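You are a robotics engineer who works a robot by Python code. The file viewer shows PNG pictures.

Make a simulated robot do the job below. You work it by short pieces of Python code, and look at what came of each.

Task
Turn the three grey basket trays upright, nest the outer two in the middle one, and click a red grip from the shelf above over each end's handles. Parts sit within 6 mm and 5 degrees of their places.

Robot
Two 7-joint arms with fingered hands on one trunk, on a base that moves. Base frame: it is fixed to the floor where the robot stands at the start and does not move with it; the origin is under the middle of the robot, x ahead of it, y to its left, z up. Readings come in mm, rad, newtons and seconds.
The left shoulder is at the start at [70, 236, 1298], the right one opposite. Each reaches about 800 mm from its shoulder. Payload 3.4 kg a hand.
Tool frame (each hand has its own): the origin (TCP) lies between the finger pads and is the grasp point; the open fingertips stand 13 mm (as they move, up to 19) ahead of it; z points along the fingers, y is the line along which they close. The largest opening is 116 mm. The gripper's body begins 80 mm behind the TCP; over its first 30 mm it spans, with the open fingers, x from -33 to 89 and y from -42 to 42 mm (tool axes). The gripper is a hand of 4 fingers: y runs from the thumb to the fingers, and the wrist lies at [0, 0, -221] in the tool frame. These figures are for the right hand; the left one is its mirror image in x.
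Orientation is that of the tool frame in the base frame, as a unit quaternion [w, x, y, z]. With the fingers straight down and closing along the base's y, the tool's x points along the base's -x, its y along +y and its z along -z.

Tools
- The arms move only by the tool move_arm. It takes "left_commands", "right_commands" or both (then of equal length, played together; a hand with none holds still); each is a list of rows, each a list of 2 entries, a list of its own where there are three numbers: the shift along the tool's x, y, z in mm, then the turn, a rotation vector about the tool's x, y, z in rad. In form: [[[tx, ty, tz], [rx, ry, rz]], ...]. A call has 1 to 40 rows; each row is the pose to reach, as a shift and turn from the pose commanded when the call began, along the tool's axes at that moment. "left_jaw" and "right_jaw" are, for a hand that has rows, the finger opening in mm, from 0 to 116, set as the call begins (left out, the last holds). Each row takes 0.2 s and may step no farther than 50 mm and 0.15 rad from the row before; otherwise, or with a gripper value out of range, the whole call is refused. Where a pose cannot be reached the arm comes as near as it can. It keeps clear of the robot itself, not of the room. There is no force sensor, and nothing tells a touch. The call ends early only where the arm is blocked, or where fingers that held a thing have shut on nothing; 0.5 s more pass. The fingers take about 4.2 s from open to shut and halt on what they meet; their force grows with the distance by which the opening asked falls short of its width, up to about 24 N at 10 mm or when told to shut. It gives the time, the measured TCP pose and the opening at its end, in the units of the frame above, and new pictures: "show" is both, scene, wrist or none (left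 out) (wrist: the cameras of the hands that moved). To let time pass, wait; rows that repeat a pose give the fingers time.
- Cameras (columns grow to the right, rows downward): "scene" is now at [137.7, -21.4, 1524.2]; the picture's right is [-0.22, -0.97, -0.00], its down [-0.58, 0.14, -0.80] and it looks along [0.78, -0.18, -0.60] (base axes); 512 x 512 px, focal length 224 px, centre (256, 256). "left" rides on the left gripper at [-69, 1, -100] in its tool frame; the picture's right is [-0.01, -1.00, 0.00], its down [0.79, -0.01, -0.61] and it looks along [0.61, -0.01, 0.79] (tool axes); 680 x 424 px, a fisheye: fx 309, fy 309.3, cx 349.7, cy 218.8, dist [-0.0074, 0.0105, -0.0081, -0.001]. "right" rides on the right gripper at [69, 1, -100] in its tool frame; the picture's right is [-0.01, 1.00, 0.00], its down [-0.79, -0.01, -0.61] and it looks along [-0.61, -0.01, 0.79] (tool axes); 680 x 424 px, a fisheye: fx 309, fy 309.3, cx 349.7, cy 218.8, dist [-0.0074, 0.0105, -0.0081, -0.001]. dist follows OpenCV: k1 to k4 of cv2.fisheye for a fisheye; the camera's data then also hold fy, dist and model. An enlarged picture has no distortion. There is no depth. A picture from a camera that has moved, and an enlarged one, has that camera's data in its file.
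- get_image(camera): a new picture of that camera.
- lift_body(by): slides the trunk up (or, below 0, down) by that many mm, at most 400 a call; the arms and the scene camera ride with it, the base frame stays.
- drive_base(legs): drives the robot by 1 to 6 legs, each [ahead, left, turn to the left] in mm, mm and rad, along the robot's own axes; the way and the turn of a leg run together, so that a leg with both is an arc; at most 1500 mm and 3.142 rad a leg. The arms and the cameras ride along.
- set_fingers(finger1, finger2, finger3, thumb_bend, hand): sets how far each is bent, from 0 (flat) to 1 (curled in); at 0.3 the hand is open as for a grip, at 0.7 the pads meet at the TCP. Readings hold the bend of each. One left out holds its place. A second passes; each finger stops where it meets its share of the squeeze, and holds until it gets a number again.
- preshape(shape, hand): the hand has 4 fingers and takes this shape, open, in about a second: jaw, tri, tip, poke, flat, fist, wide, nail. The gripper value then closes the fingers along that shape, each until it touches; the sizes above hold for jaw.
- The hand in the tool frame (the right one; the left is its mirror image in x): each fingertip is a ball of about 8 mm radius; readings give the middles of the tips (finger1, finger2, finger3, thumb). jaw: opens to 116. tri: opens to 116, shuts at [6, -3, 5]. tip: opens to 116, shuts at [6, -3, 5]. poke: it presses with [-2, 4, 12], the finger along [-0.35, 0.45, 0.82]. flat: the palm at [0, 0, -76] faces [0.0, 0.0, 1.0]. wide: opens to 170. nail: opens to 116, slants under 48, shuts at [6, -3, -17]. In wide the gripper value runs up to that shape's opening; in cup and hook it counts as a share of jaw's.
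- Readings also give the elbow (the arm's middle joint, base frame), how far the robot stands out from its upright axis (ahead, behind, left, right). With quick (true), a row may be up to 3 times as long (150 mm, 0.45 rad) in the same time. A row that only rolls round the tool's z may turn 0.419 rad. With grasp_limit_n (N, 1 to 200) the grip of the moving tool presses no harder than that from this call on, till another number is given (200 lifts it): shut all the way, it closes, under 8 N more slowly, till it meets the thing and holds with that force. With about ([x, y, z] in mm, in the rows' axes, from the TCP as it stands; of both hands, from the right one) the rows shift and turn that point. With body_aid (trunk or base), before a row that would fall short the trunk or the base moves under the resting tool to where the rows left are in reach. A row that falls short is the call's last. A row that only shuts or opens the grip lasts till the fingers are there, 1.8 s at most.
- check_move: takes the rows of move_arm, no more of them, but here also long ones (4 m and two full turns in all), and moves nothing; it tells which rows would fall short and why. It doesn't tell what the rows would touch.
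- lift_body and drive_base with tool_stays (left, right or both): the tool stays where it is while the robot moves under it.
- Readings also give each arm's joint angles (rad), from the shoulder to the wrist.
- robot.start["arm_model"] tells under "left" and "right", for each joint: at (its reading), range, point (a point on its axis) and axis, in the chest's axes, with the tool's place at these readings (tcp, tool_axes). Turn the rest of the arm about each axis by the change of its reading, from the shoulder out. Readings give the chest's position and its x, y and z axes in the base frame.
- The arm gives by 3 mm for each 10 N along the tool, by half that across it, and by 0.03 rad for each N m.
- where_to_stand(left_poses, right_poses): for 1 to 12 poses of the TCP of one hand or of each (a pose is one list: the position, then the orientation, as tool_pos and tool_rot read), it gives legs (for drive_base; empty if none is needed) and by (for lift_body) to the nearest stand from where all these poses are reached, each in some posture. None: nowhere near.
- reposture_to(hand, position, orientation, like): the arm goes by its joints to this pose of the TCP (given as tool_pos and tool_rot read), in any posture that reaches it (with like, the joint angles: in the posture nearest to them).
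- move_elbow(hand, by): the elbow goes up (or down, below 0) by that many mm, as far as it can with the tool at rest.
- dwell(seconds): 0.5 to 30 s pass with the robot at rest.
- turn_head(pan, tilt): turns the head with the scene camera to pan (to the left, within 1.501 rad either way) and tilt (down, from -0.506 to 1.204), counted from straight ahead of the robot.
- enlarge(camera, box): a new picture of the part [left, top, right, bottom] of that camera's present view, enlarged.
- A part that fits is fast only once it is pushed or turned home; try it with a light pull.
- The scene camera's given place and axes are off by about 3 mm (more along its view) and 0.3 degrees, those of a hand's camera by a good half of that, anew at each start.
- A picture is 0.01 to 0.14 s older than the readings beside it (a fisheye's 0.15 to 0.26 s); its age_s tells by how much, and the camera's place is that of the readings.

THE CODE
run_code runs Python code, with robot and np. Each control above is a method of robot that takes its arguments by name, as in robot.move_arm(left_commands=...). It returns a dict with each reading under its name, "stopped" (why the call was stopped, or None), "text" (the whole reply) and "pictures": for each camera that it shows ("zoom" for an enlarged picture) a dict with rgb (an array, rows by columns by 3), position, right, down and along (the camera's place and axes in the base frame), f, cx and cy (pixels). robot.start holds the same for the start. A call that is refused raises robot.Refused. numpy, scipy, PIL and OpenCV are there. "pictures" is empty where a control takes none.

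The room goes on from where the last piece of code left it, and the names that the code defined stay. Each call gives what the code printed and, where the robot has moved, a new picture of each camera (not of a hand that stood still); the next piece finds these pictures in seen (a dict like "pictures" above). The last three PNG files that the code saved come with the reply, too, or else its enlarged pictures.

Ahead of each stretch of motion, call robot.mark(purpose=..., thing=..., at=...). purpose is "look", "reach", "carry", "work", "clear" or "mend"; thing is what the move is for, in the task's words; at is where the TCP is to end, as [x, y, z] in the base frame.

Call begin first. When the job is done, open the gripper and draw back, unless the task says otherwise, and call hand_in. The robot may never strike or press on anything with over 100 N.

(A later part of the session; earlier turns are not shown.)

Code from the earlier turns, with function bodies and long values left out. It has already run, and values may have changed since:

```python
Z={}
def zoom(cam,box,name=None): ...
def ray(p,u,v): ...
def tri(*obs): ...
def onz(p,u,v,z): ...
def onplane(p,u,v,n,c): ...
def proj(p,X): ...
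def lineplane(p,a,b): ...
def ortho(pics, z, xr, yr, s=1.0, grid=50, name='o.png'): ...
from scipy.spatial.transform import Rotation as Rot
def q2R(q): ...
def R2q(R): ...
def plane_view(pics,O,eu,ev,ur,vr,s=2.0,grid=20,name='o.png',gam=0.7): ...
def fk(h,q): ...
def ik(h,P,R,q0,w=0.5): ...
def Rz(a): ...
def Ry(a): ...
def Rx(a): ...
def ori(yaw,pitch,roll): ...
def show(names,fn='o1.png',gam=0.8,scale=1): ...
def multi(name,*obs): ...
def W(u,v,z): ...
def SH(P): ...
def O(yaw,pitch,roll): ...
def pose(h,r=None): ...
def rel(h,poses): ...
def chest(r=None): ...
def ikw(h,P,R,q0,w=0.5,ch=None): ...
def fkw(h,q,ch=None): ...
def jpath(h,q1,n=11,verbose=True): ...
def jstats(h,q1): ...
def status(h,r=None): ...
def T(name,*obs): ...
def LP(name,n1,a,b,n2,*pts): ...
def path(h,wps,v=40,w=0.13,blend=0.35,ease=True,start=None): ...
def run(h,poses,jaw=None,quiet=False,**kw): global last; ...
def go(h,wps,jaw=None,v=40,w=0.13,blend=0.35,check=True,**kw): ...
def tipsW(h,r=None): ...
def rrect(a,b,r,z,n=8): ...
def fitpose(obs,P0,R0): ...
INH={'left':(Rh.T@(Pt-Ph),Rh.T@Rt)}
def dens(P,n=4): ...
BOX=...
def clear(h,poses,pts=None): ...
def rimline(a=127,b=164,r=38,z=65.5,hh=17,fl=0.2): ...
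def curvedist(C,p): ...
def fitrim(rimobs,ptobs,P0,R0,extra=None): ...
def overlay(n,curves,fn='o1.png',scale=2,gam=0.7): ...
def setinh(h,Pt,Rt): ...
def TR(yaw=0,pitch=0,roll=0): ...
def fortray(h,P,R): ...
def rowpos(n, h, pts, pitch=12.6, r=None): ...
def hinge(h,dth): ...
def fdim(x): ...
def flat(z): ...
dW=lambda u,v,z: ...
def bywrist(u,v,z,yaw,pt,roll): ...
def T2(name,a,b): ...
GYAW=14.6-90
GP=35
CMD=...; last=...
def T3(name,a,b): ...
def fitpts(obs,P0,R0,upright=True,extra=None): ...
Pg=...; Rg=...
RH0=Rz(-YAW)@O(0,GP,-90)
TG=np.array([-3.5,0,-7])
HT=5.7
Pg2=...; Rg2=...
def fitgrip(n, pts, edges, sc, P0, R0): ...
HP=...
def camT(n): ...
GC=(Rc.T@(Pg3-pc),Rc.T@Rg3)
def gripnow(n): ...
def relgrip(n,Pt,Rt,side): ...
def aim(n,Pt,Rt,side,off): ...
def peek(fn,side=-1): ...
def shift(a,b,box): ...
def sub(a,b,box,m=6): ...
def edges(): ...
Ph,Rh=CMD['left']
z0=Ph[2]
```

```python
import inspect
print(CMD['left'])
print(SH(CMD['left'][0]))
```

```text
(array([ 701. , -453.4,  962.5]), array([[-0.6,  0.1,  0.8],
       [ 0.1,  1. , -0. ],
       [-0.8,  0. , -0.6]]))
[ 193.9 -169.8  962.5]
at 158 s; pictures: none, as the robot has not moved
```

```python
Z['b1']=Z['lh1'];Z['b2']=Z['lh2']
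Pc,Rc=CMD['left']
robot.mark(purpose='work',thing='red grip: light pull to check that it has clicked on',at=[float(Pc[0]),float(Pc[1]),974.0])
ps=[(np.array([Pc[0],Pc[1],z]),Rc) for z in (965.5,968.5,971,972.8,974.0)]
run('left',ps)
peek('pull3.png')
print(shift(Z['b1'],Z['lh1'],(30,100,250,400)))
show(['b1','lh1'],'pull3b.png',gam=0.6,scale=1.0)
```

```text
left t 159.2 stopped None SH [ 197.6 -168.5  972.9] err [ 3.7  1.3 -1.1] roterr [ 0.   0.3 -0.1] w 12.1
  q [0.831, -0.033, -1.028, 1.035, -0.162, -1.03, 2.667] elbow [-197.   48. 1125.] chest [32.6, -397.6, 1296.6] bend [0.67, 0.69, 0.68, 0.65]
  tips [[-19.1, 12.5, 4.4], [19.4, 10.5, 4.1], [19.0, -11.0, 4.2], [-19.5, -13.4, 3.0]]
grip vs seat [ 0.3 -0.4  0.5] [ 0.1 -0.1  0.1]
(0, -3, 0.98)
at 159 s; pictures: scene, pull3.png, pull3b.png
```

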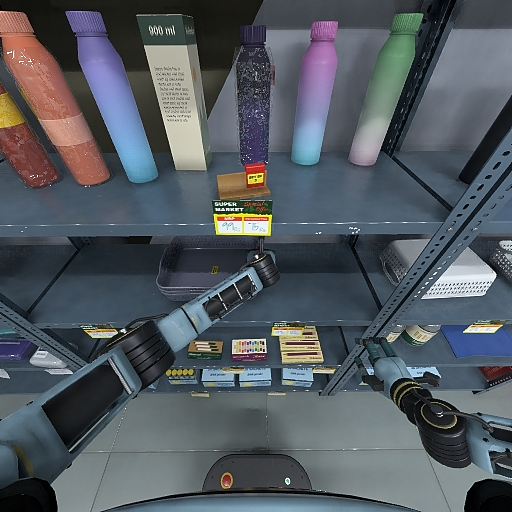

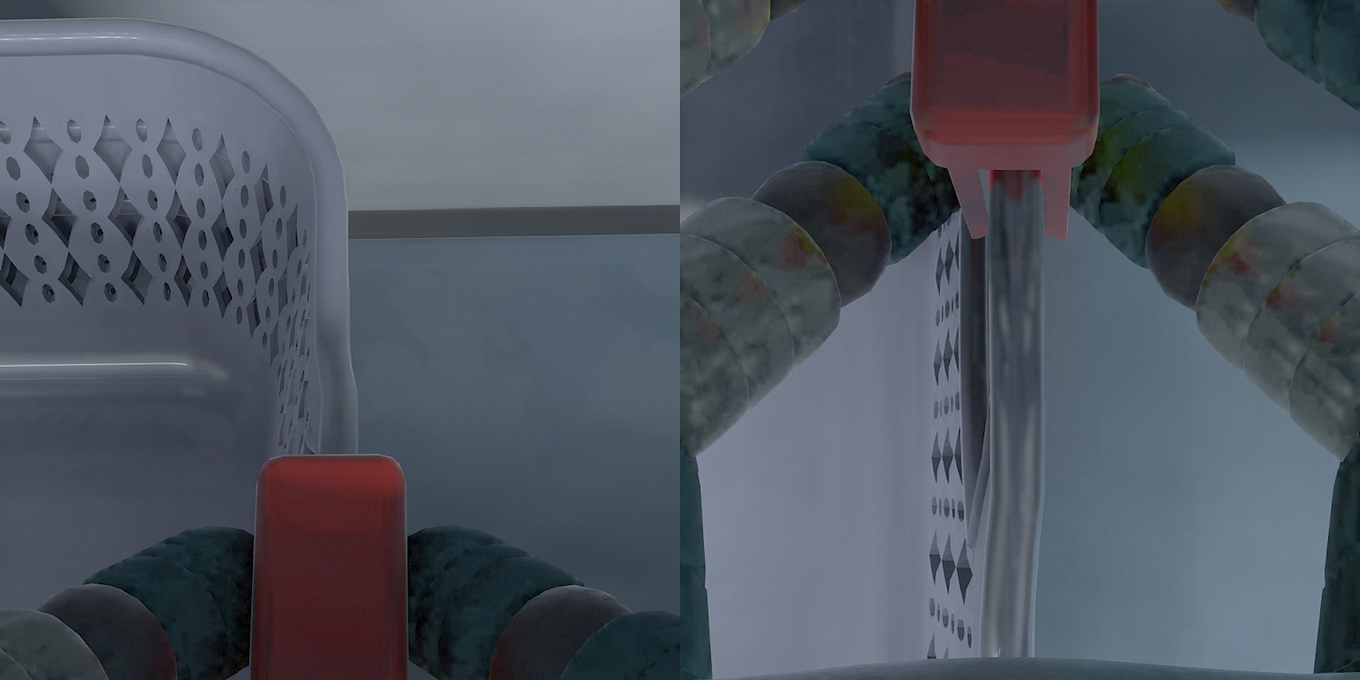

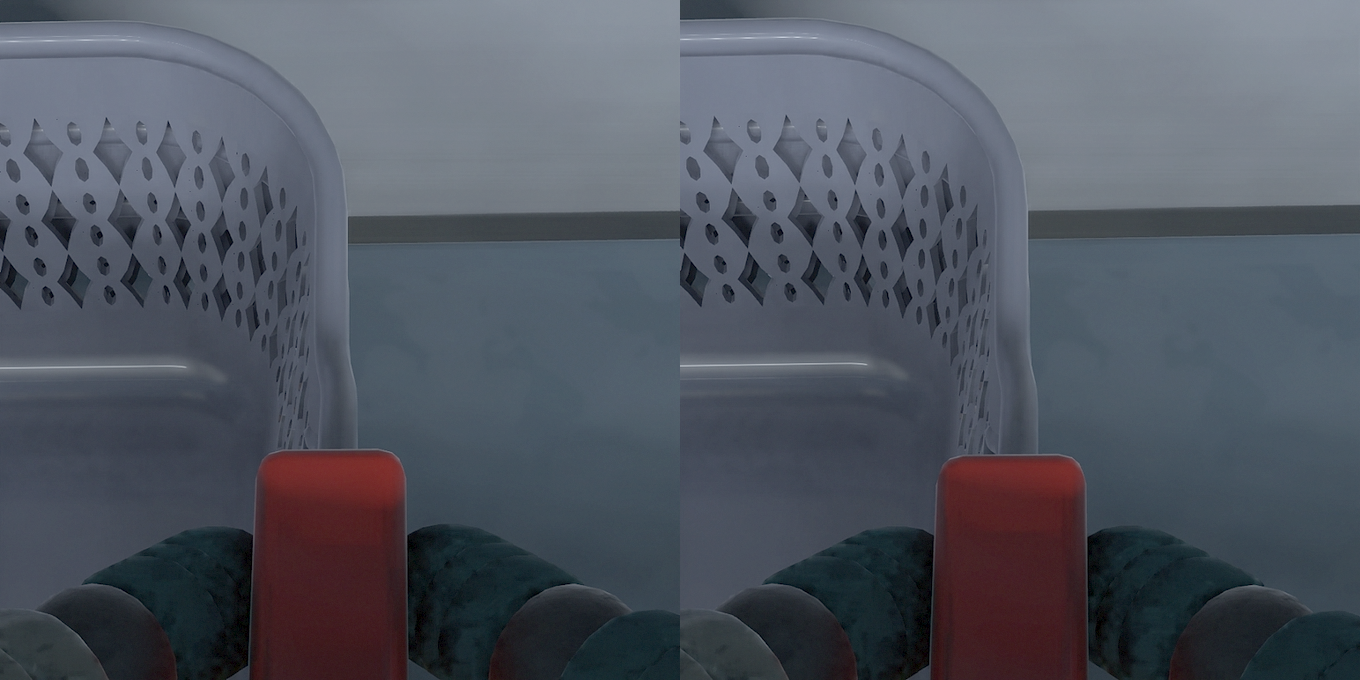

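```python
Pc,Rc=CMD['left']
P0=np.array([Pc[0],Pc[1],971.5]);Pe=P0+dW(-55,0,45)
robot.mark(purpose='clear',thing='red grip on the right handles',at=[float(x) for x in Pe])
run('left',[(P0,Rc)],quiet=True)
run('left',[(P0,Rc)],jaw=37)
print(last['text'][:600])
```

```text
left t 161.0 stopped None SH [ 196.4 -169.2  971.1] err [ 2.4  0.6 -0.4] roterr [-0.1  0.2 -0.1] w 39.1
  q [0.829, -0.035, -1.03, 1.03, -0.168, -1.026, 2.672] elbow [-198.   47. 1128.] chest [29.7, -397.2, 1298.1] bend [0.57, 0.57, 0.57, 0.56]
  tips [[-18.4, 25.8, 4.9], [19.1, 25.8, 3.3], [18.5, -27.4, 3.4], [-19.0, -26.5, 3.4]]
time: 161.0
left_tool_pos: [703.5, -453.0, 971.1]
left_tool_rot: [0.459, 0.032, 0.888, 0.0]
left_width: 39.1
left_shape: jaw
left_bend: [0.57, 0.57, 0.57, 0.56]
left_fingertips: [[-18.4, 25.8, 4.9], [19.1, 25.8, 3.3], [18.5, -27.4, 3.4], [-19.0, -26.5, 3.4]]
left_joint angles: [0.829, -0.035, -1.03, 1.03, -0.168, -1.026, 2.672]
left_elbow: [323.1, -212.5, 1128.2]
right_tool_pos: [378.4, -699.9, 935.4]
right_tool_rot: [-0.328, 0.634, -0.621, 0.323]
right_width: 35.9
right_shape: jaw
right_bend: [0.58, 0.58, 0.58, 0.58]
right_fingertips: [[19.6, 26.5, 4.0], [-19.2, 25.1, 5.0], [-19.3, -25.3, 4.6
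at 161 s; pictures: scene, left
```

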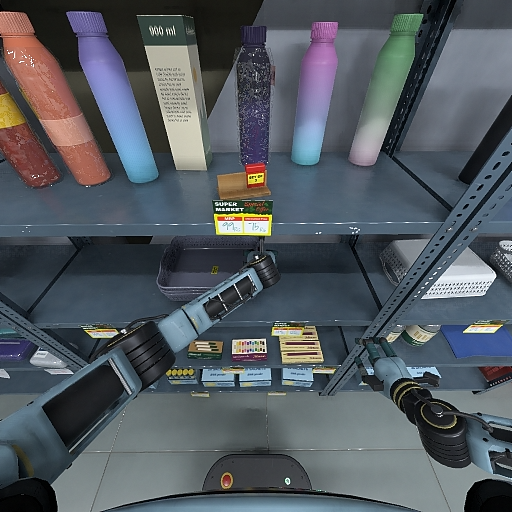

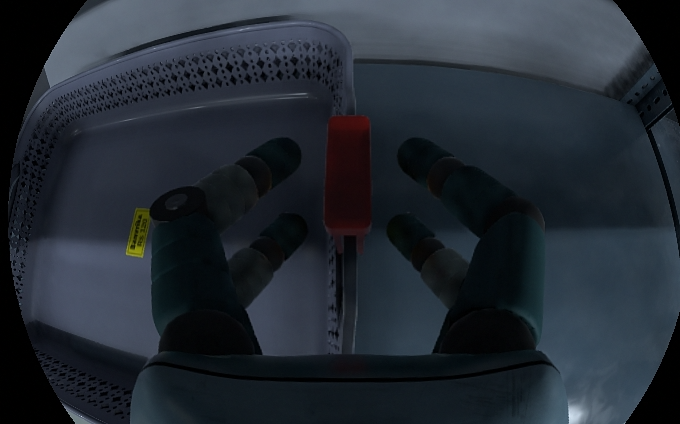

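```python
zoom('right',[205,215,265,275],'r1')
zoom('scene',[210,150,290,230],'s2')
peek('rel1.png')
print(shift(Z['b1'],Z['lh1'],(30,100,250,400)))
show(['r1','s2'],'look_g2.png',gam=0.6,scale=1.0)
print('Pg',SH(Pg),SH(Pg2),Rot.from_matrix(Rg).as_euler('ZYX',degrees=True),Rot.from_matrix(Rg2).as_euler('ZYX',degrees=True))
print(TG,RH0,GYAW,GP if np.size(GP)<10 else np.shape(GP))
print(INH['left'],GC)
print(BOX)
```

```text
grip vs seat [-1.   0.6 -0.8] [ 0.1 -0.2  0.2]
(3, -7, 0.98)
Pg [ 124.2  -98.5 1296.3] [ 126.5 -100.9 1295.3] [-78.6   0.   -0. ] [-78.3  -0.    0. ]
[-3.5  0.  -7. ] [[-0.6  0.   0.8]
 [ 0.   1.  -0. ]
 [-0.8  0.  -0.6]] -75.4 35
(array([-8.8,  0.4,  1.2]), array([[-0.6,  0. , -0.8],
       [-0. ,  1. ,  0. ],
       [ 0.8,  0. , -0.6]])) (array([ -0.8, -13.6, 116.8]), array([[ 0. , -1. , -0. ],
       [-1. ,  0. , -0.3],
       [ 0.3,  0. , -1. ]]))
{'shelf': ((8, 385), (-2000, 2000), (836, 866)), 'upper': ((8, 385), (-2000, 2000), (1218, 1249)), 'tagU': ((2, 10), (-185, -72), (1216, 1300)), 'tagL': ((2, 10), (295, 410), (775, 866)), 'tagR': ((2, 10), (-320, -205), (775, 866)), 'postL': ((5, 14), (542, 630), (0, 2000)), 'postR': ((5, 14), (-616, -527), (0, 2000)), 'chest': ((-700, -420), (-170, 170), (1120, 1450)), 'postL2': ((5, 50), (578, 596), (0, 2000)), 'postR2': ((5, 50), (-580, -564), (0, 2000)), 'tagUL': ((2, 10), (438, 542), (1174, 1250)), 'trayM': ((95, 302), (-175, 158), (866, 966)), 'trayM2': ((69, 329), (-150, 133), (866, 950))}
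at 161 s; pictures: rel1.png, look_g2.png
```

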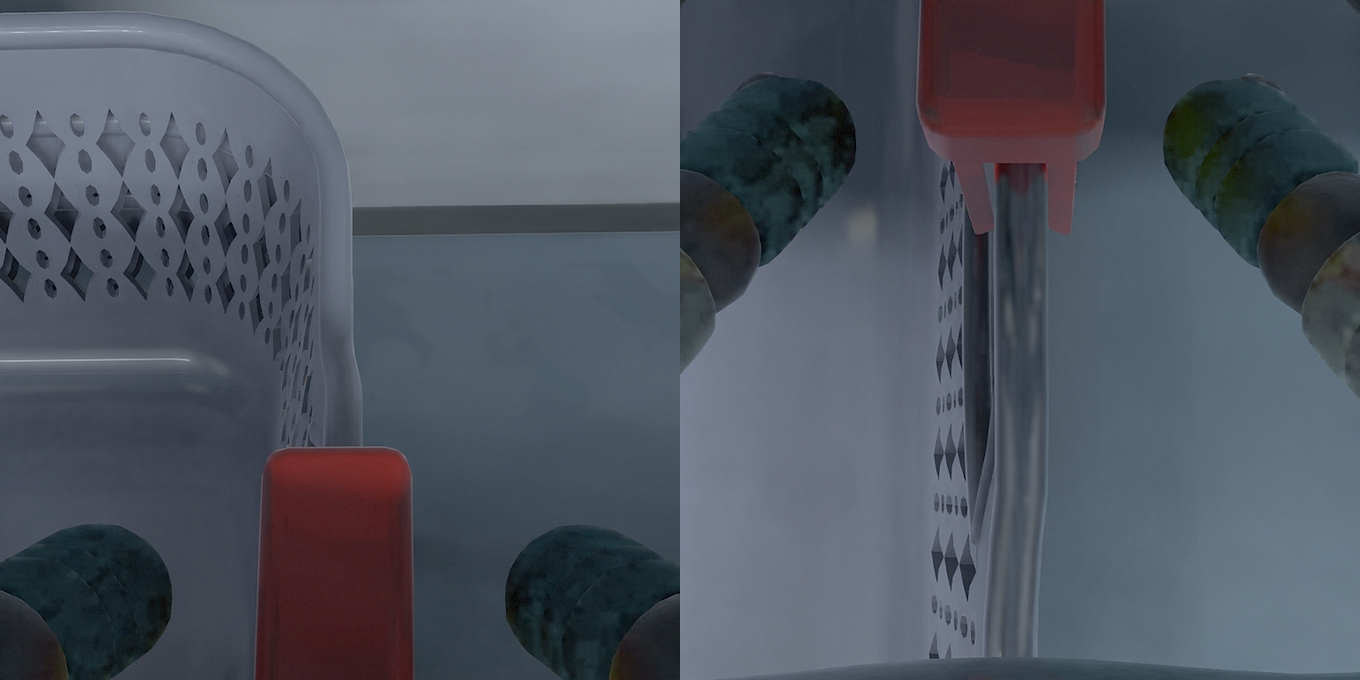

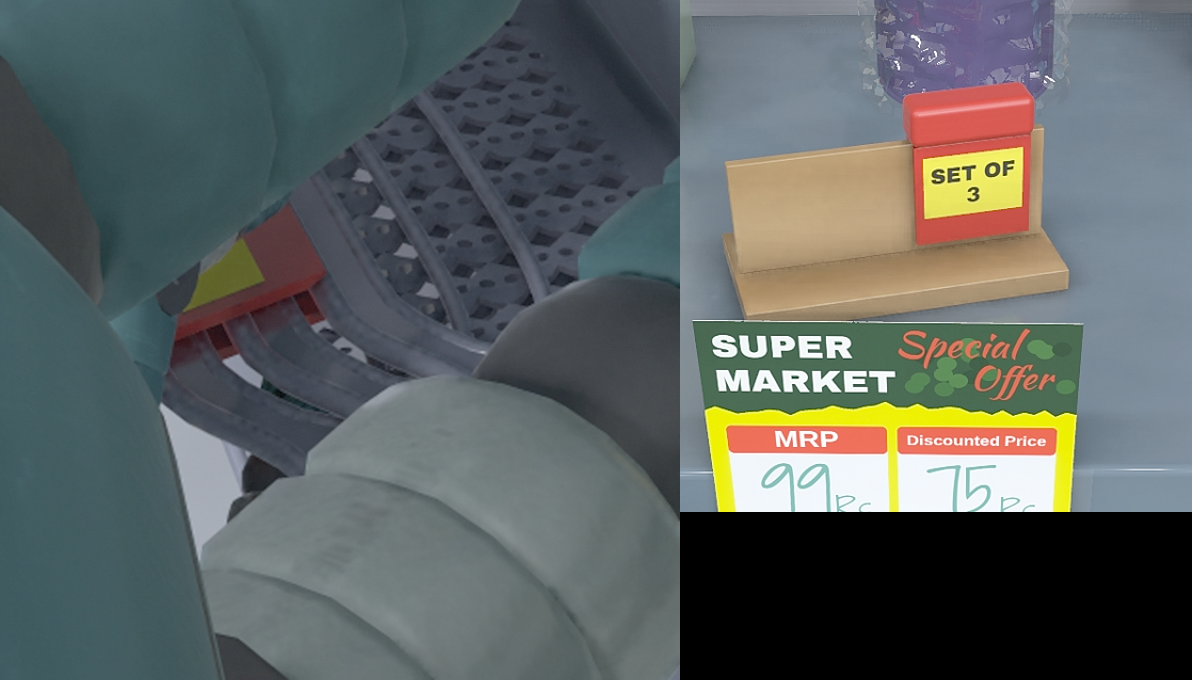

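```python
Pq=(Pg+Pg2)/2+Rg2@np.array([57.5,0,0]);Rq=Rg2
print(SH(Pq))
def gripmodel(P,R):
    L=[]
    for s in (-1,1):
        c=[[-21,s*HT,0],[21,s*HT,0],[21,s*HT,-36],[-21,s*HT,-36],[-21,s*HT,0]]
        for a,b in zip(c[:-1],c[1:]): L.append(np.linspace(a,b,14))
        c=[[-21,s*8,0],[21,s*8,0],[21,s*8,13.5],[-21,s*8,13.5],[-21,s*8,0]]
        for a,b in zip(c[:-1],c[1:]): L.append(np.linspace(a,b,8))
    return P+np.vstack(L)@R.T
overlay('s2',[gripmodel(Pq+dW(0,-5.5,0),Rq)],'g2_ov.png',scale=2)
Rh=Rq@RH0;Ph=Pq+Rq@TG
Pc,Rc=CMD['left']
wps=[(Pc+dW(-55,0,45),Rc),(W(-45,-185,1035),O(-12,28,-90)),(W(-70,-215,1200),O(-35,20,-90)),(W(-55,-175,1365),O(-55,25,-90)),(Ph+Rq@np.array([-62,0,48]),Rh),(Ph+Rq@np.array([-36,0,8]),Rh)]
ps=path('left',wps,v=40)
print(len(ps))
print('hand',clear('left',ps,HP if not isinstance(HP,dict) else HP['left']))
print(type(HP),np.shape(HP) if not isinstance(HP,dict) else {k:np.shape(v) for k,v in HP.items()})
for P,R in ps: print(SH(P).round(),SH(P+R@np.array([0,0,-221])).round())
print(robot.check_move(left_commands=rel('left',ps))['text'][:500])
```

```text
[ 140.5 -155.2 1295.8]
22
hand {'shelf': 87, 'upper': 17, 'tagU': 24, 'tagL': 445, 'tagR': 132, 'postL': 397, 'postR': 295, 'chest': 99, 'postL2': 426, 'postR2': 331, 'tagUL': 355, 'trayM': 0, 'trayM2': 4}
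<class 'numpy.ndarray'> (55, 3)
[ 179. -170.  984.] [  -2. -175. 1111.]
[ 153. -170. 1004.] [ -27. -175. 1132.]
[ 118. -172. 1019.] [ -65. -172. 1143.]
[  79. -175. 1023.] [-106. -165. 1143.]
[  41. -178. 1026.] [-147. -159. 1142.]
[   2. -181. 1031.] [-187. -152. 1141.]
[ -32. -186. 1048.] [-222. -143. 1151.]
[ -51. -193. 1080.] [-240. -130. 1176.]
[ -58. -200. 1118.] [-242. -119. 1208.]
[ -63. -207. 1156.] [-242. -108. 1239.]
[ -66. -209. 1194.] [-237.  -94. 1274.]
[ -66. -206. 1233.] [-227.  -77. 1313.]
[ -64. -198. 1271.] [-212.  -57. 1354.]
[ -60. -189. 1308.] [-196.  -38. 1395.]
[ -49. -176. 1342.] [-169.  -16. 1435.]
[ -19. -159. 1357.] [-121.   10. 1458.]
[  16. -142. 1354.] [ -73.   30. 1461.]
[  51. -126. 1348.] [ -25.   48. 1462.]
[  86. -109. 1343.] [  23.   65. 1463.]
[ 120.  -96. 1334.] [  71.   79. 1460.]
[ 128. -109. 1310.] [  80.   66. 1437.]
[ 130. -117. 1297.] [  82.   58. 1423.]
every row is in reach
left fingertips at the last pose, as now bent (base frame): [[671.0, -405.0, 1310.0], [666.0, -383.0, 1279.0], [614.0, -394.0, 1279.0], [619.0, -415.0, 1310.0]]
at 161 s; pictures: scene, g2_ov.png
```

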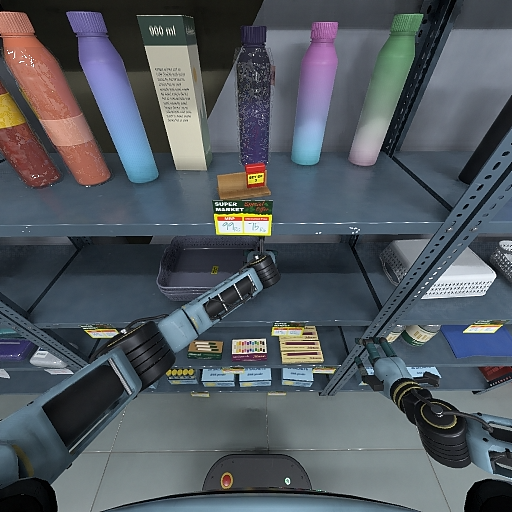

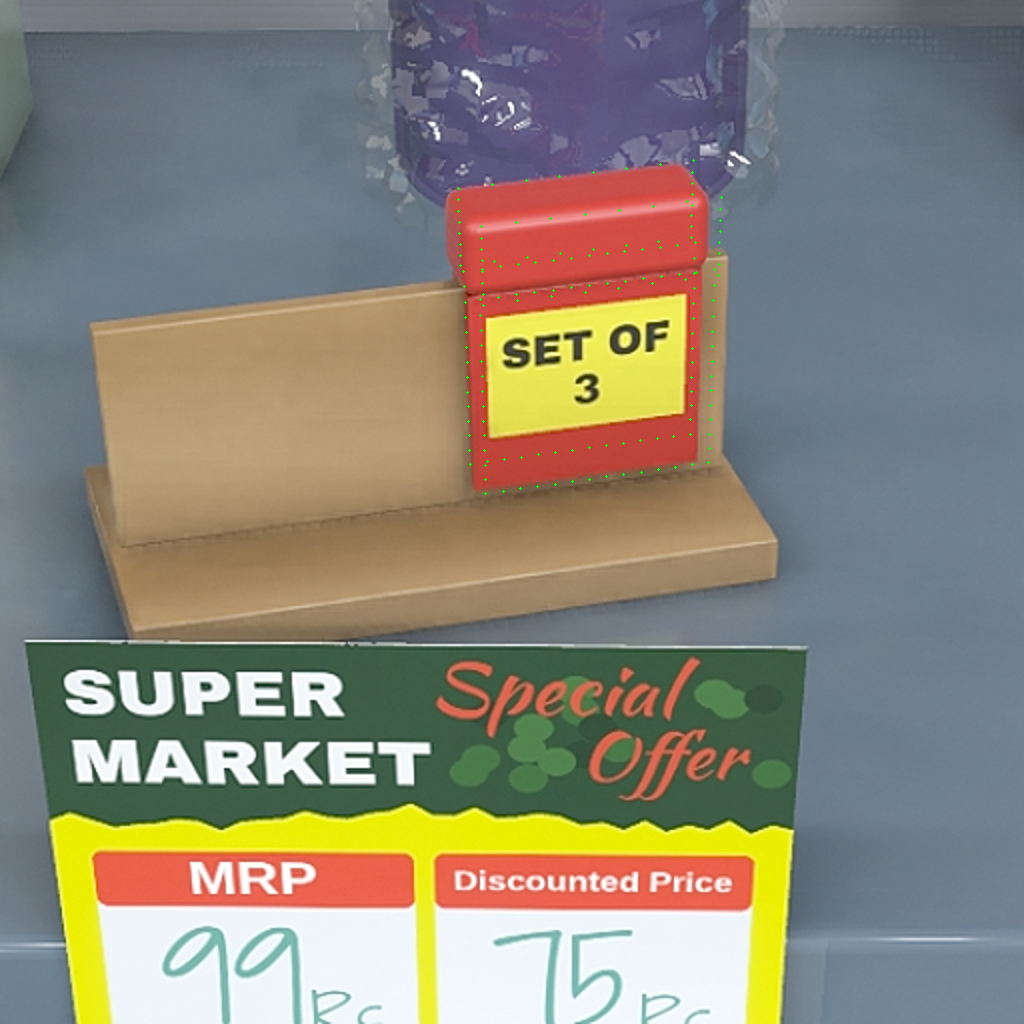

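```python
wps=[(Pc+dW(-55,0,40),Rc),(W(-45,-185,1022),O(-12,28,-90)),(W(-70,-210,1200),O(-35,20,-90)),(W(-55,-175,1368),O(-55,25,-90)),(Ph+Rq@np.array([-66,0,52]),Rh),(Ph+Rq@np.array([-38,0,9]),Rh)]
ps=path('left',wps,v=40)
for p in ps:
    c=clear('left',[p],HP);print(SH(p[0]).round(),{k:c[k] for k in ('upper','tagU','trayM','chest')})
print(HP.round().tolist())
```

```text
[ 178. -170.  983.] {'upper': 44, 'tagU': 40, 'trayM': 0, 'chest': 353}
[ 151. -170. 1002.] {'upper': 47, 'tagU': 44, 'trayM': 7, 'chest': 325}
[ 113. -172. 1013.] {'upper': 58, 'tagU': 55, 'trayM': 17, 'chest': 287}
[  74. -175. 1015.] {'upper': 58, 'tagU': 56, 'trayM': 30, 'chest': 245}
[  35. -178. 1017.] {'upper': 64, 'tagU': 60, 'trayM': 64, 'chest': 201}
[  -4. -182. 1022.] {'upper': 83, 'tagU': 78, 'trayM': 101, 'chest': 158}
[ -37. -187. 1042.] {'upper': 90, 'tagU': 84, 'trayM': 135, 'chest': 120}
[ -52. -193. 1077.] {'upper': 91, 'tagU': 85, 'trayM': 162, 'chest': 103}
[ -58. -198. 1116.] {'upper': 86, 'tagU': 80, 'trayM': 187, 'chest': 100}
[ -63. -203. 1155.] {'upper': 59, 'tagU': 54, 'trayM': 215, 'chest': 99}
[ -66. -205. 1194.] {'upper': 44, 'tagU': 40, 'trayM': 246, 'chest': 103}
[ -66. -202. 1233.] {'upper': 44, 'tagU': 40, 'trayM': 278, 'chest': 113}
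[ -64. -195. 1272.] {'upper': 55, 'tagU': 36, 'trayM': 309, 'chest': 127}
[ -60. -187. 1310.] {'upper': 59, 'tagU': 43, 'trayM': 342, 'chest': 143}
[ -49. -175. 1345.] {'upper': 76, 'tagU': 36, 'trayM': 370, 'chest': 171}
[ -18. -157. 1360.] {'upper': 81, 'tagU': 30, 'trayM': 376, 'chest': 220}
[  17. -140. 1357.] {'upper': 77, 'tagU': 27, 'trayM': 365, 'chest': 271}
[  52. -123. 1352.] {'upper': 72, 'tagU': 29, 'trayM': 356, 'chest': 321}
[  87. -106. 1346.] {'upper': 67, 'tagU': 41, 'trayM': 350, 'chest': 372}
[ 121.  -93. 1336.] {'upper': 56, 'tagU': 60, 'trayM': 339, 'chest': 422}
[ 127. -107. 1311.] {'upper': 32, 'tagU': 59, 'trayM': 315, 'chest': 429}
[ 130. -115. 1298.] {'upper': 18, 'tagU': 59, 'trayM': 301, 'chest': 432}
[[-33.0, -48.0, -123.0], [-33.0, -48.0, -80.0], [-33.0, -48.0, -35.0], [-33.0, 0.0, -123.0], [-33.0, 0.0, -80.0], [-33.0, 0.0, -35.0], [-33.0, 48.0, -123.0], [-33.0, 48.0, -80.0], [-33.0, 48.0, -35.0], [0.0, -48.0, -123.0], [0.0, -48.0, -80.0], [0.0, -48.0, -35.0], [0.0, 0.0, -123.0], [0.0, 0.0, -80.0], [0.0, 0.0, -35.0], [0.0, 48.0, -123.0], [0.0, 48.0, -80.0], [0.0, 48.0, -35.0], [33.0, -48.0, -123.0], [33.0, -48.0, -80.0], [33.0, -48.0, -35.0], [33.0, 0.0, -123.0], [33.0, 0.0, -80.0], [33.0, 0.0, -35.0], [33.0, 48.0, -123.0], [33.0, 48.0, -80.0], [33.0, 48.0, -35.0], [-28.0, -22.0, 0.0], [-28.0, -22.0, 13.0], [-28.0, 22.0, 0.0], [-28.0, 22.0, 13.0], [28.0, -22.0, 0.0], [28.0, -22.0, 13.0], [28.0, 22.0, 0.0], [28.0, 22.0, 13.0], [-92.0, -20.0, -125.0], [-92.0, -20.0, -85.0], [-92.0, 20.0, -125.0], [-92.0, 20.0, -85.0], [-60.0, -20.0, -125.0], [-60.0, -20.0, -85.0], [-60.0, 20.0, -125.0], [-60.0, 20.0, -85.0], [-50.0, -55.0, -265.0], [-50.0, -55.0, -221.0], [-50.0, -55.0, -170.0], [-50.0, 55.0, -265.0], [-50.0, 55.0, -221.0], [-50.0, 55.0, -170.0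], [50.0, -55.0, -265.0], [50.0, -55.0, -221.0], [50.0, -55.0, -170.0], [50.0, 55.0, -265.0], [50.0, 55.0, -221.0], [50.0, 55.0, -170.0]]
at 161 s; pictures: none, as the robot has not moved
```

```python
robot.mark(purpose='clear',thing='red grip on the right handles',at=[float(x) for x in ps[2][0]])
robot.mark(purpose='reach',thing='second red grip on the shelf above',at=[float(x) for x in Ph])
go('left',wps,v=40)
zoom('left',[290,85,410,255],'g2a')
overlay('g2a',[gripmodel(Pq,Rq)],'g2a.png',scale=2)
```

```text
left t 166.0 stopped None SH [ 131.5 -113.1 1299.6] err [1.9 2.1 1.8] roterr [ 0.1 -0.   0.3] w 39.1
  q [1.25, 0.269, -0.433, 1.225, 1.384, -1.573, 0.962] elbow [-148.  140. 1239.] chest [30.5, -394.9, 1298.5] bend [0.57, 0.57, 0.57, 0.56]
  tips [[-18.4, 25.8, 4.9], [19.1, 25.8, 3.3], [18.5, -27.4, 3.4], [-19.0, -26.5, 3.4]]
at 166 s; pictures: scene, left, g2a.png
```

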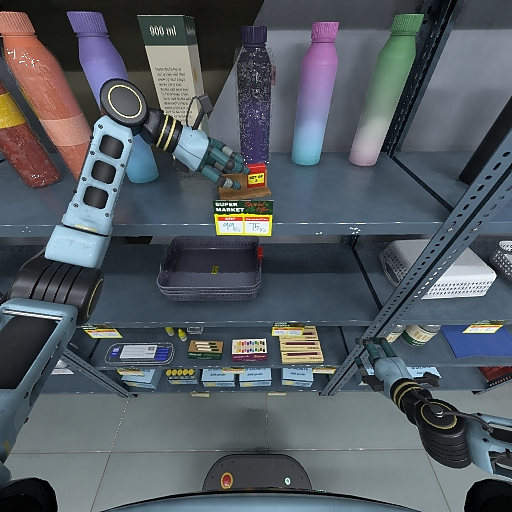

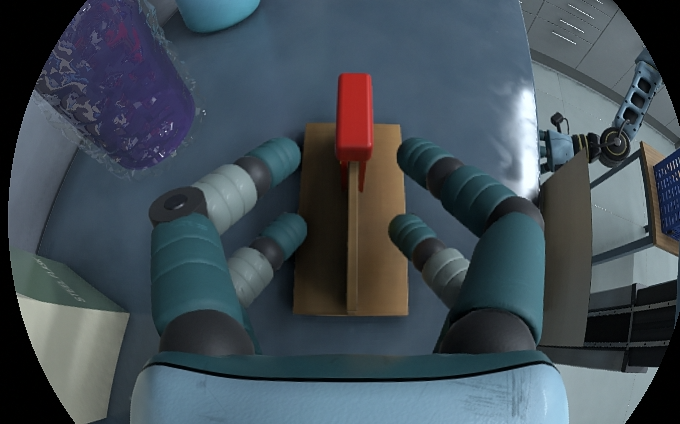

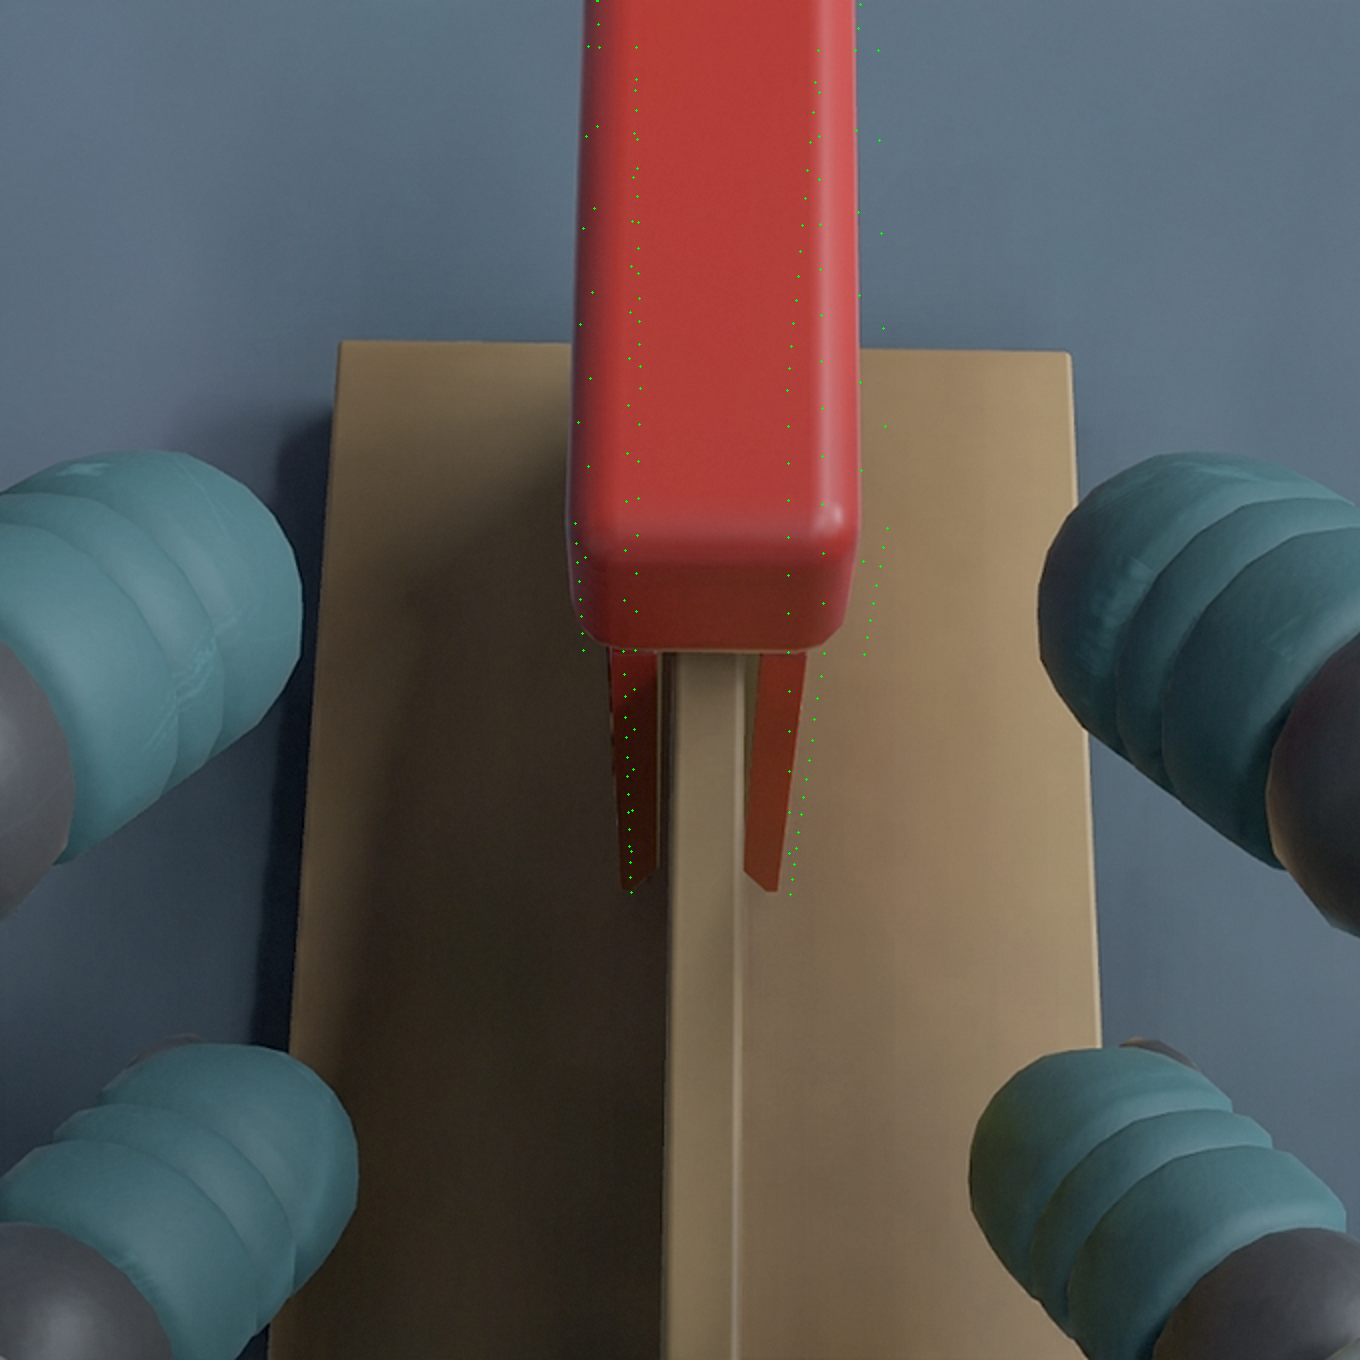

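```python
Pq2,Rq2=fitgrip('g2a',[([-21,HT,-36],(622,890)),([-21,-HT,-36],(777,891)),([-21,HT,0],(610,649)),([-21,-HT,0],(807,652))],[(1,(583,20)),(1,(567,500)),(-1,(855,20)),(-1,(861,500))],2,Pq,Rq)
print(SH(Pq2),Rot.from_matrix(Rq2).as_euler('ZYX',degrees=True))
Pm,Rm=pose('left');print('TCP rel grip',Rq.T@(Pm-Pq2),'cmd',Rq.T@(CMD['left'][0]-Pq2))
Pn,Rn=gripnow('g2a');print('held-grip pose as for grip 1, rel grip 2',Rq.T@(Pn-Pq2),Rot.from_matrix(Rq2.T@Rn).as_euler('ZYX',degrees=True))
zoom('scene',[150,210,280,340],'st1');zoom('scene',[235,230,285,280],'st2');zoom('scene',[145,232,205,292],'st3')
zoom('right',[205,215,265,275],'r1')
show(['st1','st2','st3'],'stack_a.png',gam=0.55,scale=1.0)
show(['r1'],'stack_b.png',gam=0.55,scale=1.5)
```

```text
d [ 0.2  0.8 -0.1] [-0.1 -0.1 -0.2] half 7.7857108446358625 res [-0.1 -0.   0.1  0.1 -0.1 -0.   0.1 -0.   0.   0.  -0.   0.  -0.  -0.1]
[ 141.3 -155.2 1295.7] [-78.5  -0.1  -0.1]
TCP rel grip [-43.2   1.6   3.9] cmd [-41.7  -0.8   2.1]
held-grip pose as for grip 1, rel grip 2 [-36.1   2.6  10.7] [ 0.4 -0.4 -2.1]
at 166 s; pictures: stack_a.png, stack_b.png
```

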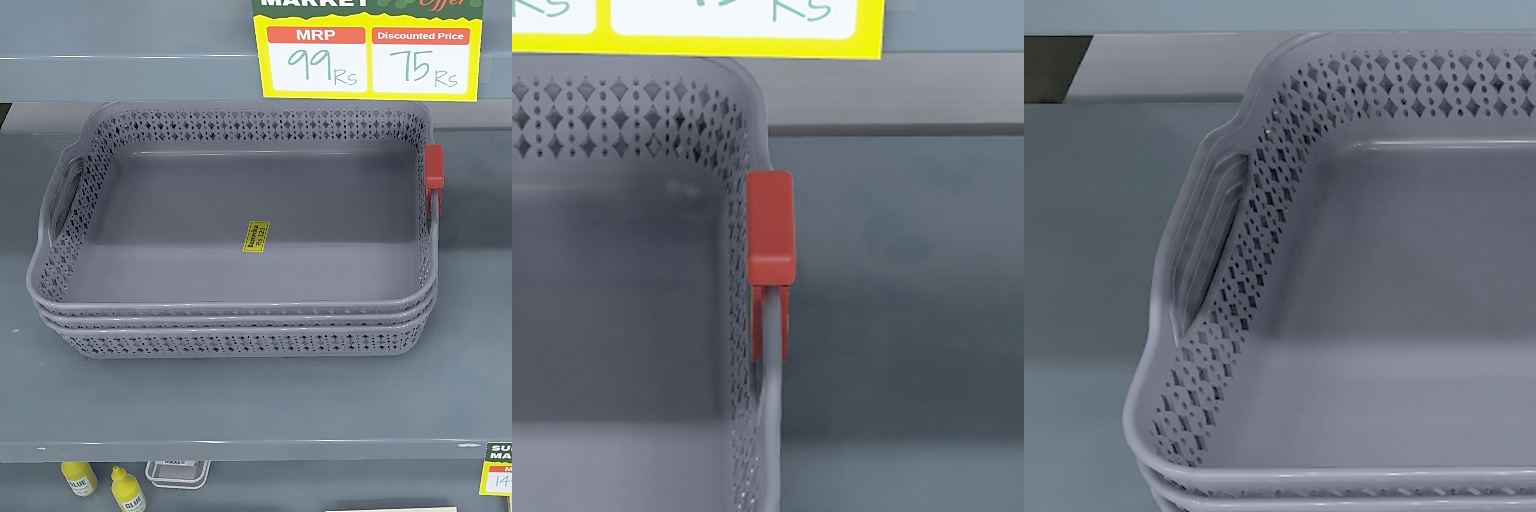

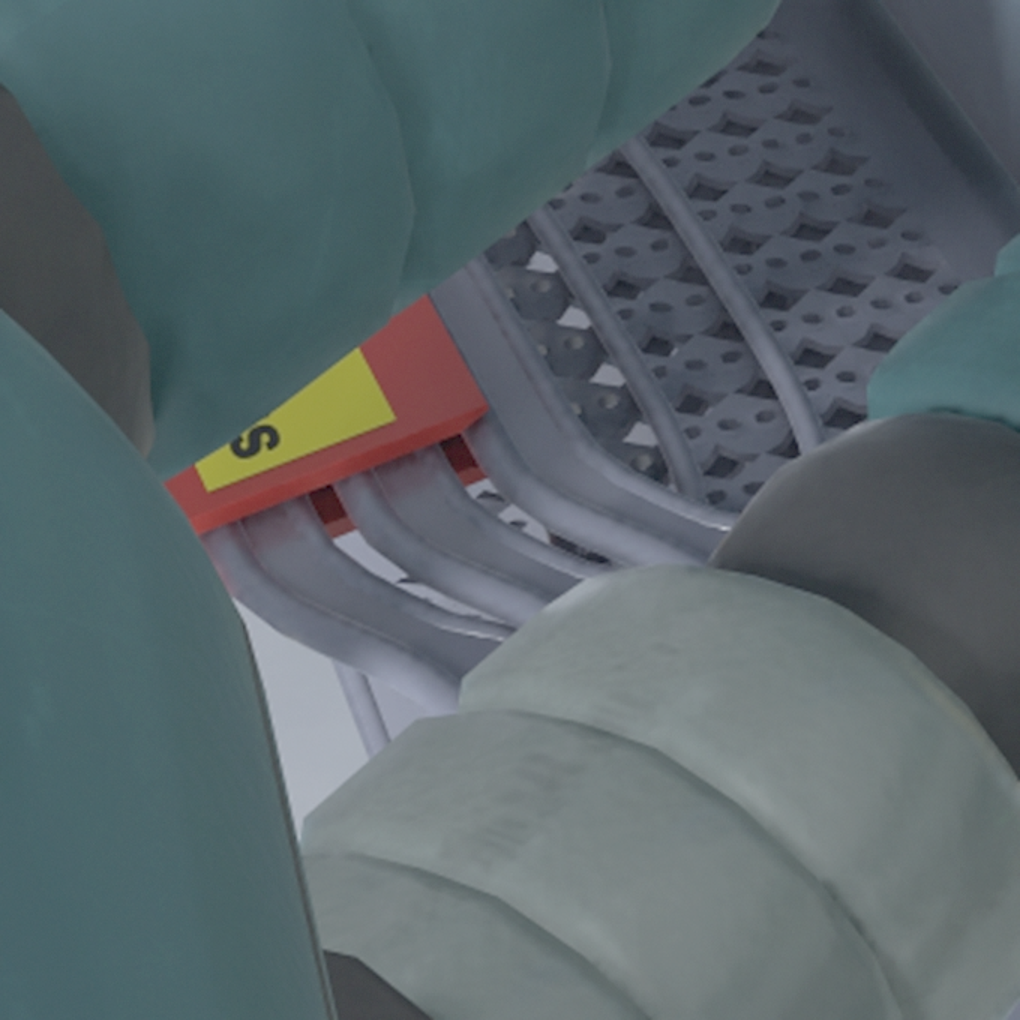

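```python
Pc,Rc=CMD['left']
Pgr=Pc+Rq@np.array([37.2,-2.3,-10.8])
robot.mark(purpose='reach',thing='second red grip on the shelf above',at=[float(x) for x in Pgr])
go('left',[(Pc+Rq@np.array([20,-2.0,-7]),Rc),(Pgr,Rc)],v=13)
zoom('left',[290,105,410,275],'g2b')
overlay('g2b',[gripmodel(Pq2,Rq2)],'g2b.png',scale=2)
Pn,Rn=gripnow('g2b');print('held-grip pose as for grip 1, rel grip 2',Rq.T@(Pn-Pq2))
```

```text
left t 167.5 stopped None SH [ 138.8 -151.7 1287.3] err [ 1.6 -0.   0.3] roterr [ 0.1 -0.   0.3] w 39.1
  q [1.26, 0.192, -0.475, 1.168, 1.339, -1.511, 0.958] elbow [-140.  118. 1238.] chest [30.5, -395.3, 1298.5] bend [0.57, 0.57, 0.57, 0.56]
  tips [[-18.4, 25.8, 4.9], [19.1, 25.8, 3.3], [18.5, -27.4, 3.4], [-19.0, -26.5, 3.4]]
held-grip pose as for grip 1, rel grip 2 [ 1.6 -0.6 -0.2]
at 167 s; pictures: scene, left, g2b.png
```

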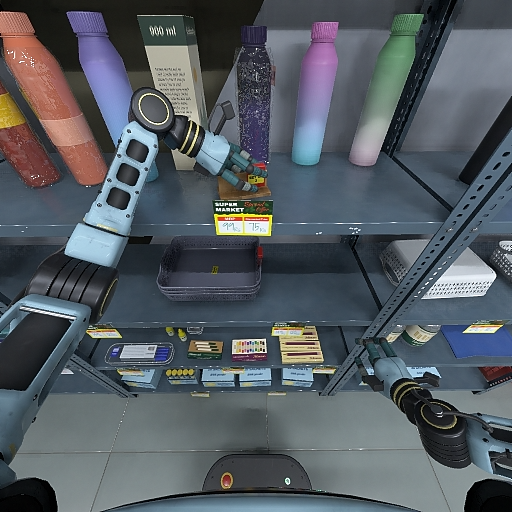

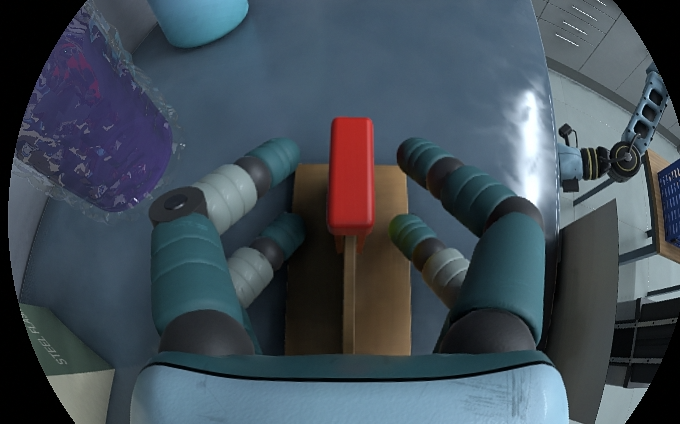

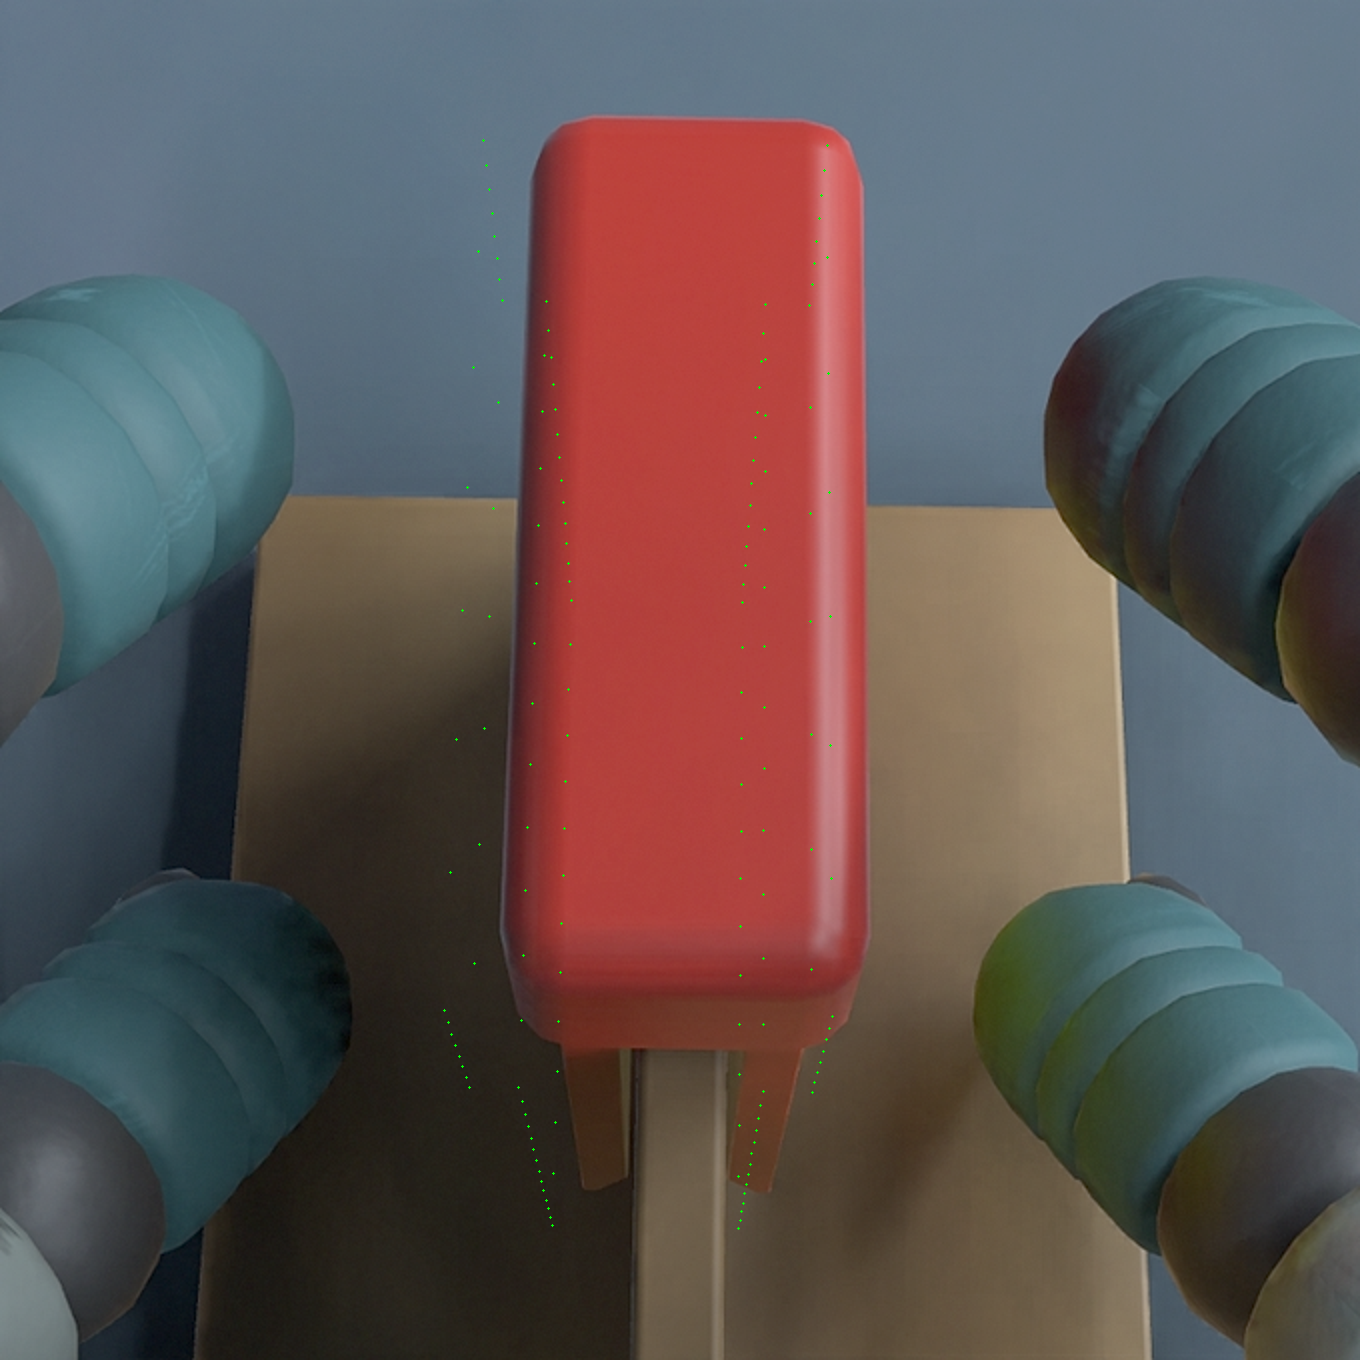

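```python
Pc,Rc=CMD['left']
Pgr=Pc+Rq@np.array([0,-0.8,0])
run('left',[(Pgr,Rc)]*7,jaw=0)
zoom('left',[290,105,410,275],'g2c')
show(['g2c'],'g2c.png',gam=0.7,scale=1.0)
```

```text
left t 170.4 stopped None SH [ 138.3 -152.1 1287.5] err [ 1.9 -0.2  0.5] roterr [ 0.1 -0.   0.3] w 18.4
  q [1.257, 0.194, -0.476, 1.175, 1.339, -1.51, 0.963] elbow [-144.  120. 1240.] chest [30.5, -395.2, 1298.5] bend [0.7, 0.7, 0.68, 0.61]
  tips [[-19.3, 9.1, 3.5], [18.7, 9.4, 3.7], [19.5, -12.3, 3.9], [-18.8, -17.3, 3.0]]
at 170 s; pictures: scene, left, g2c.png
```

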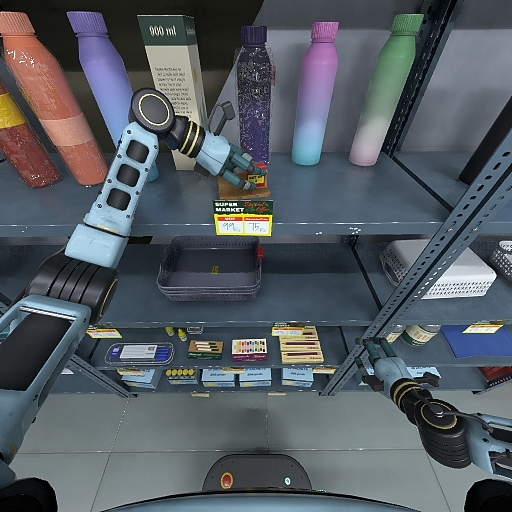

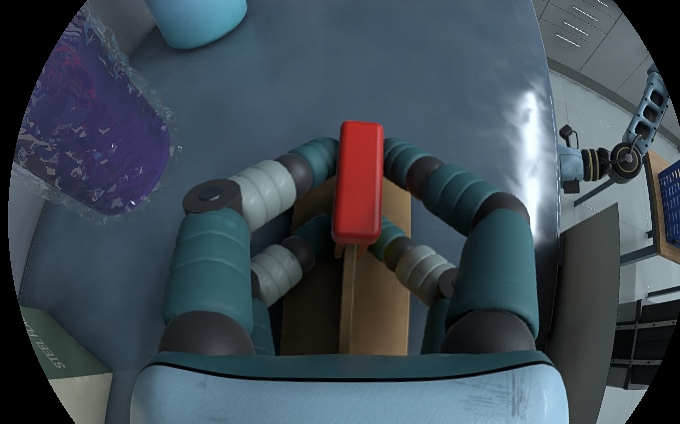

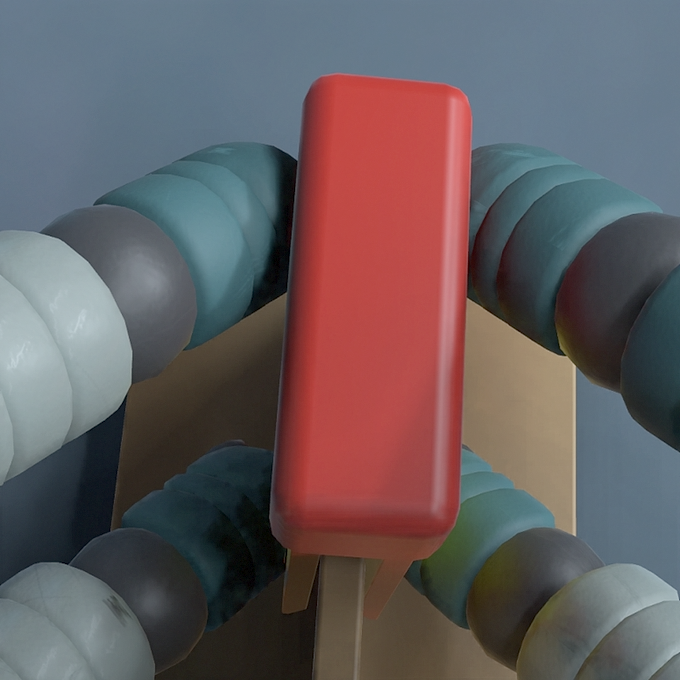

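```python
overlay('g2c',[gripmodel(Pq2,Rq2)],'g2c_ov.png',scale=2)
zoom('scene',[210,150,290,230],'s3')
show(['s2','s3'],'g2c_s.png',gam=0.7,scale=1.5)
zoom('left',[260,190,440,370],'g2d')
show(['g2d'],'g2d.png',gam=0.55,scale=1.5)
```

```text
at 170 s; pictures: g2c_ov.png, g2c_s.png, g2d.png
```

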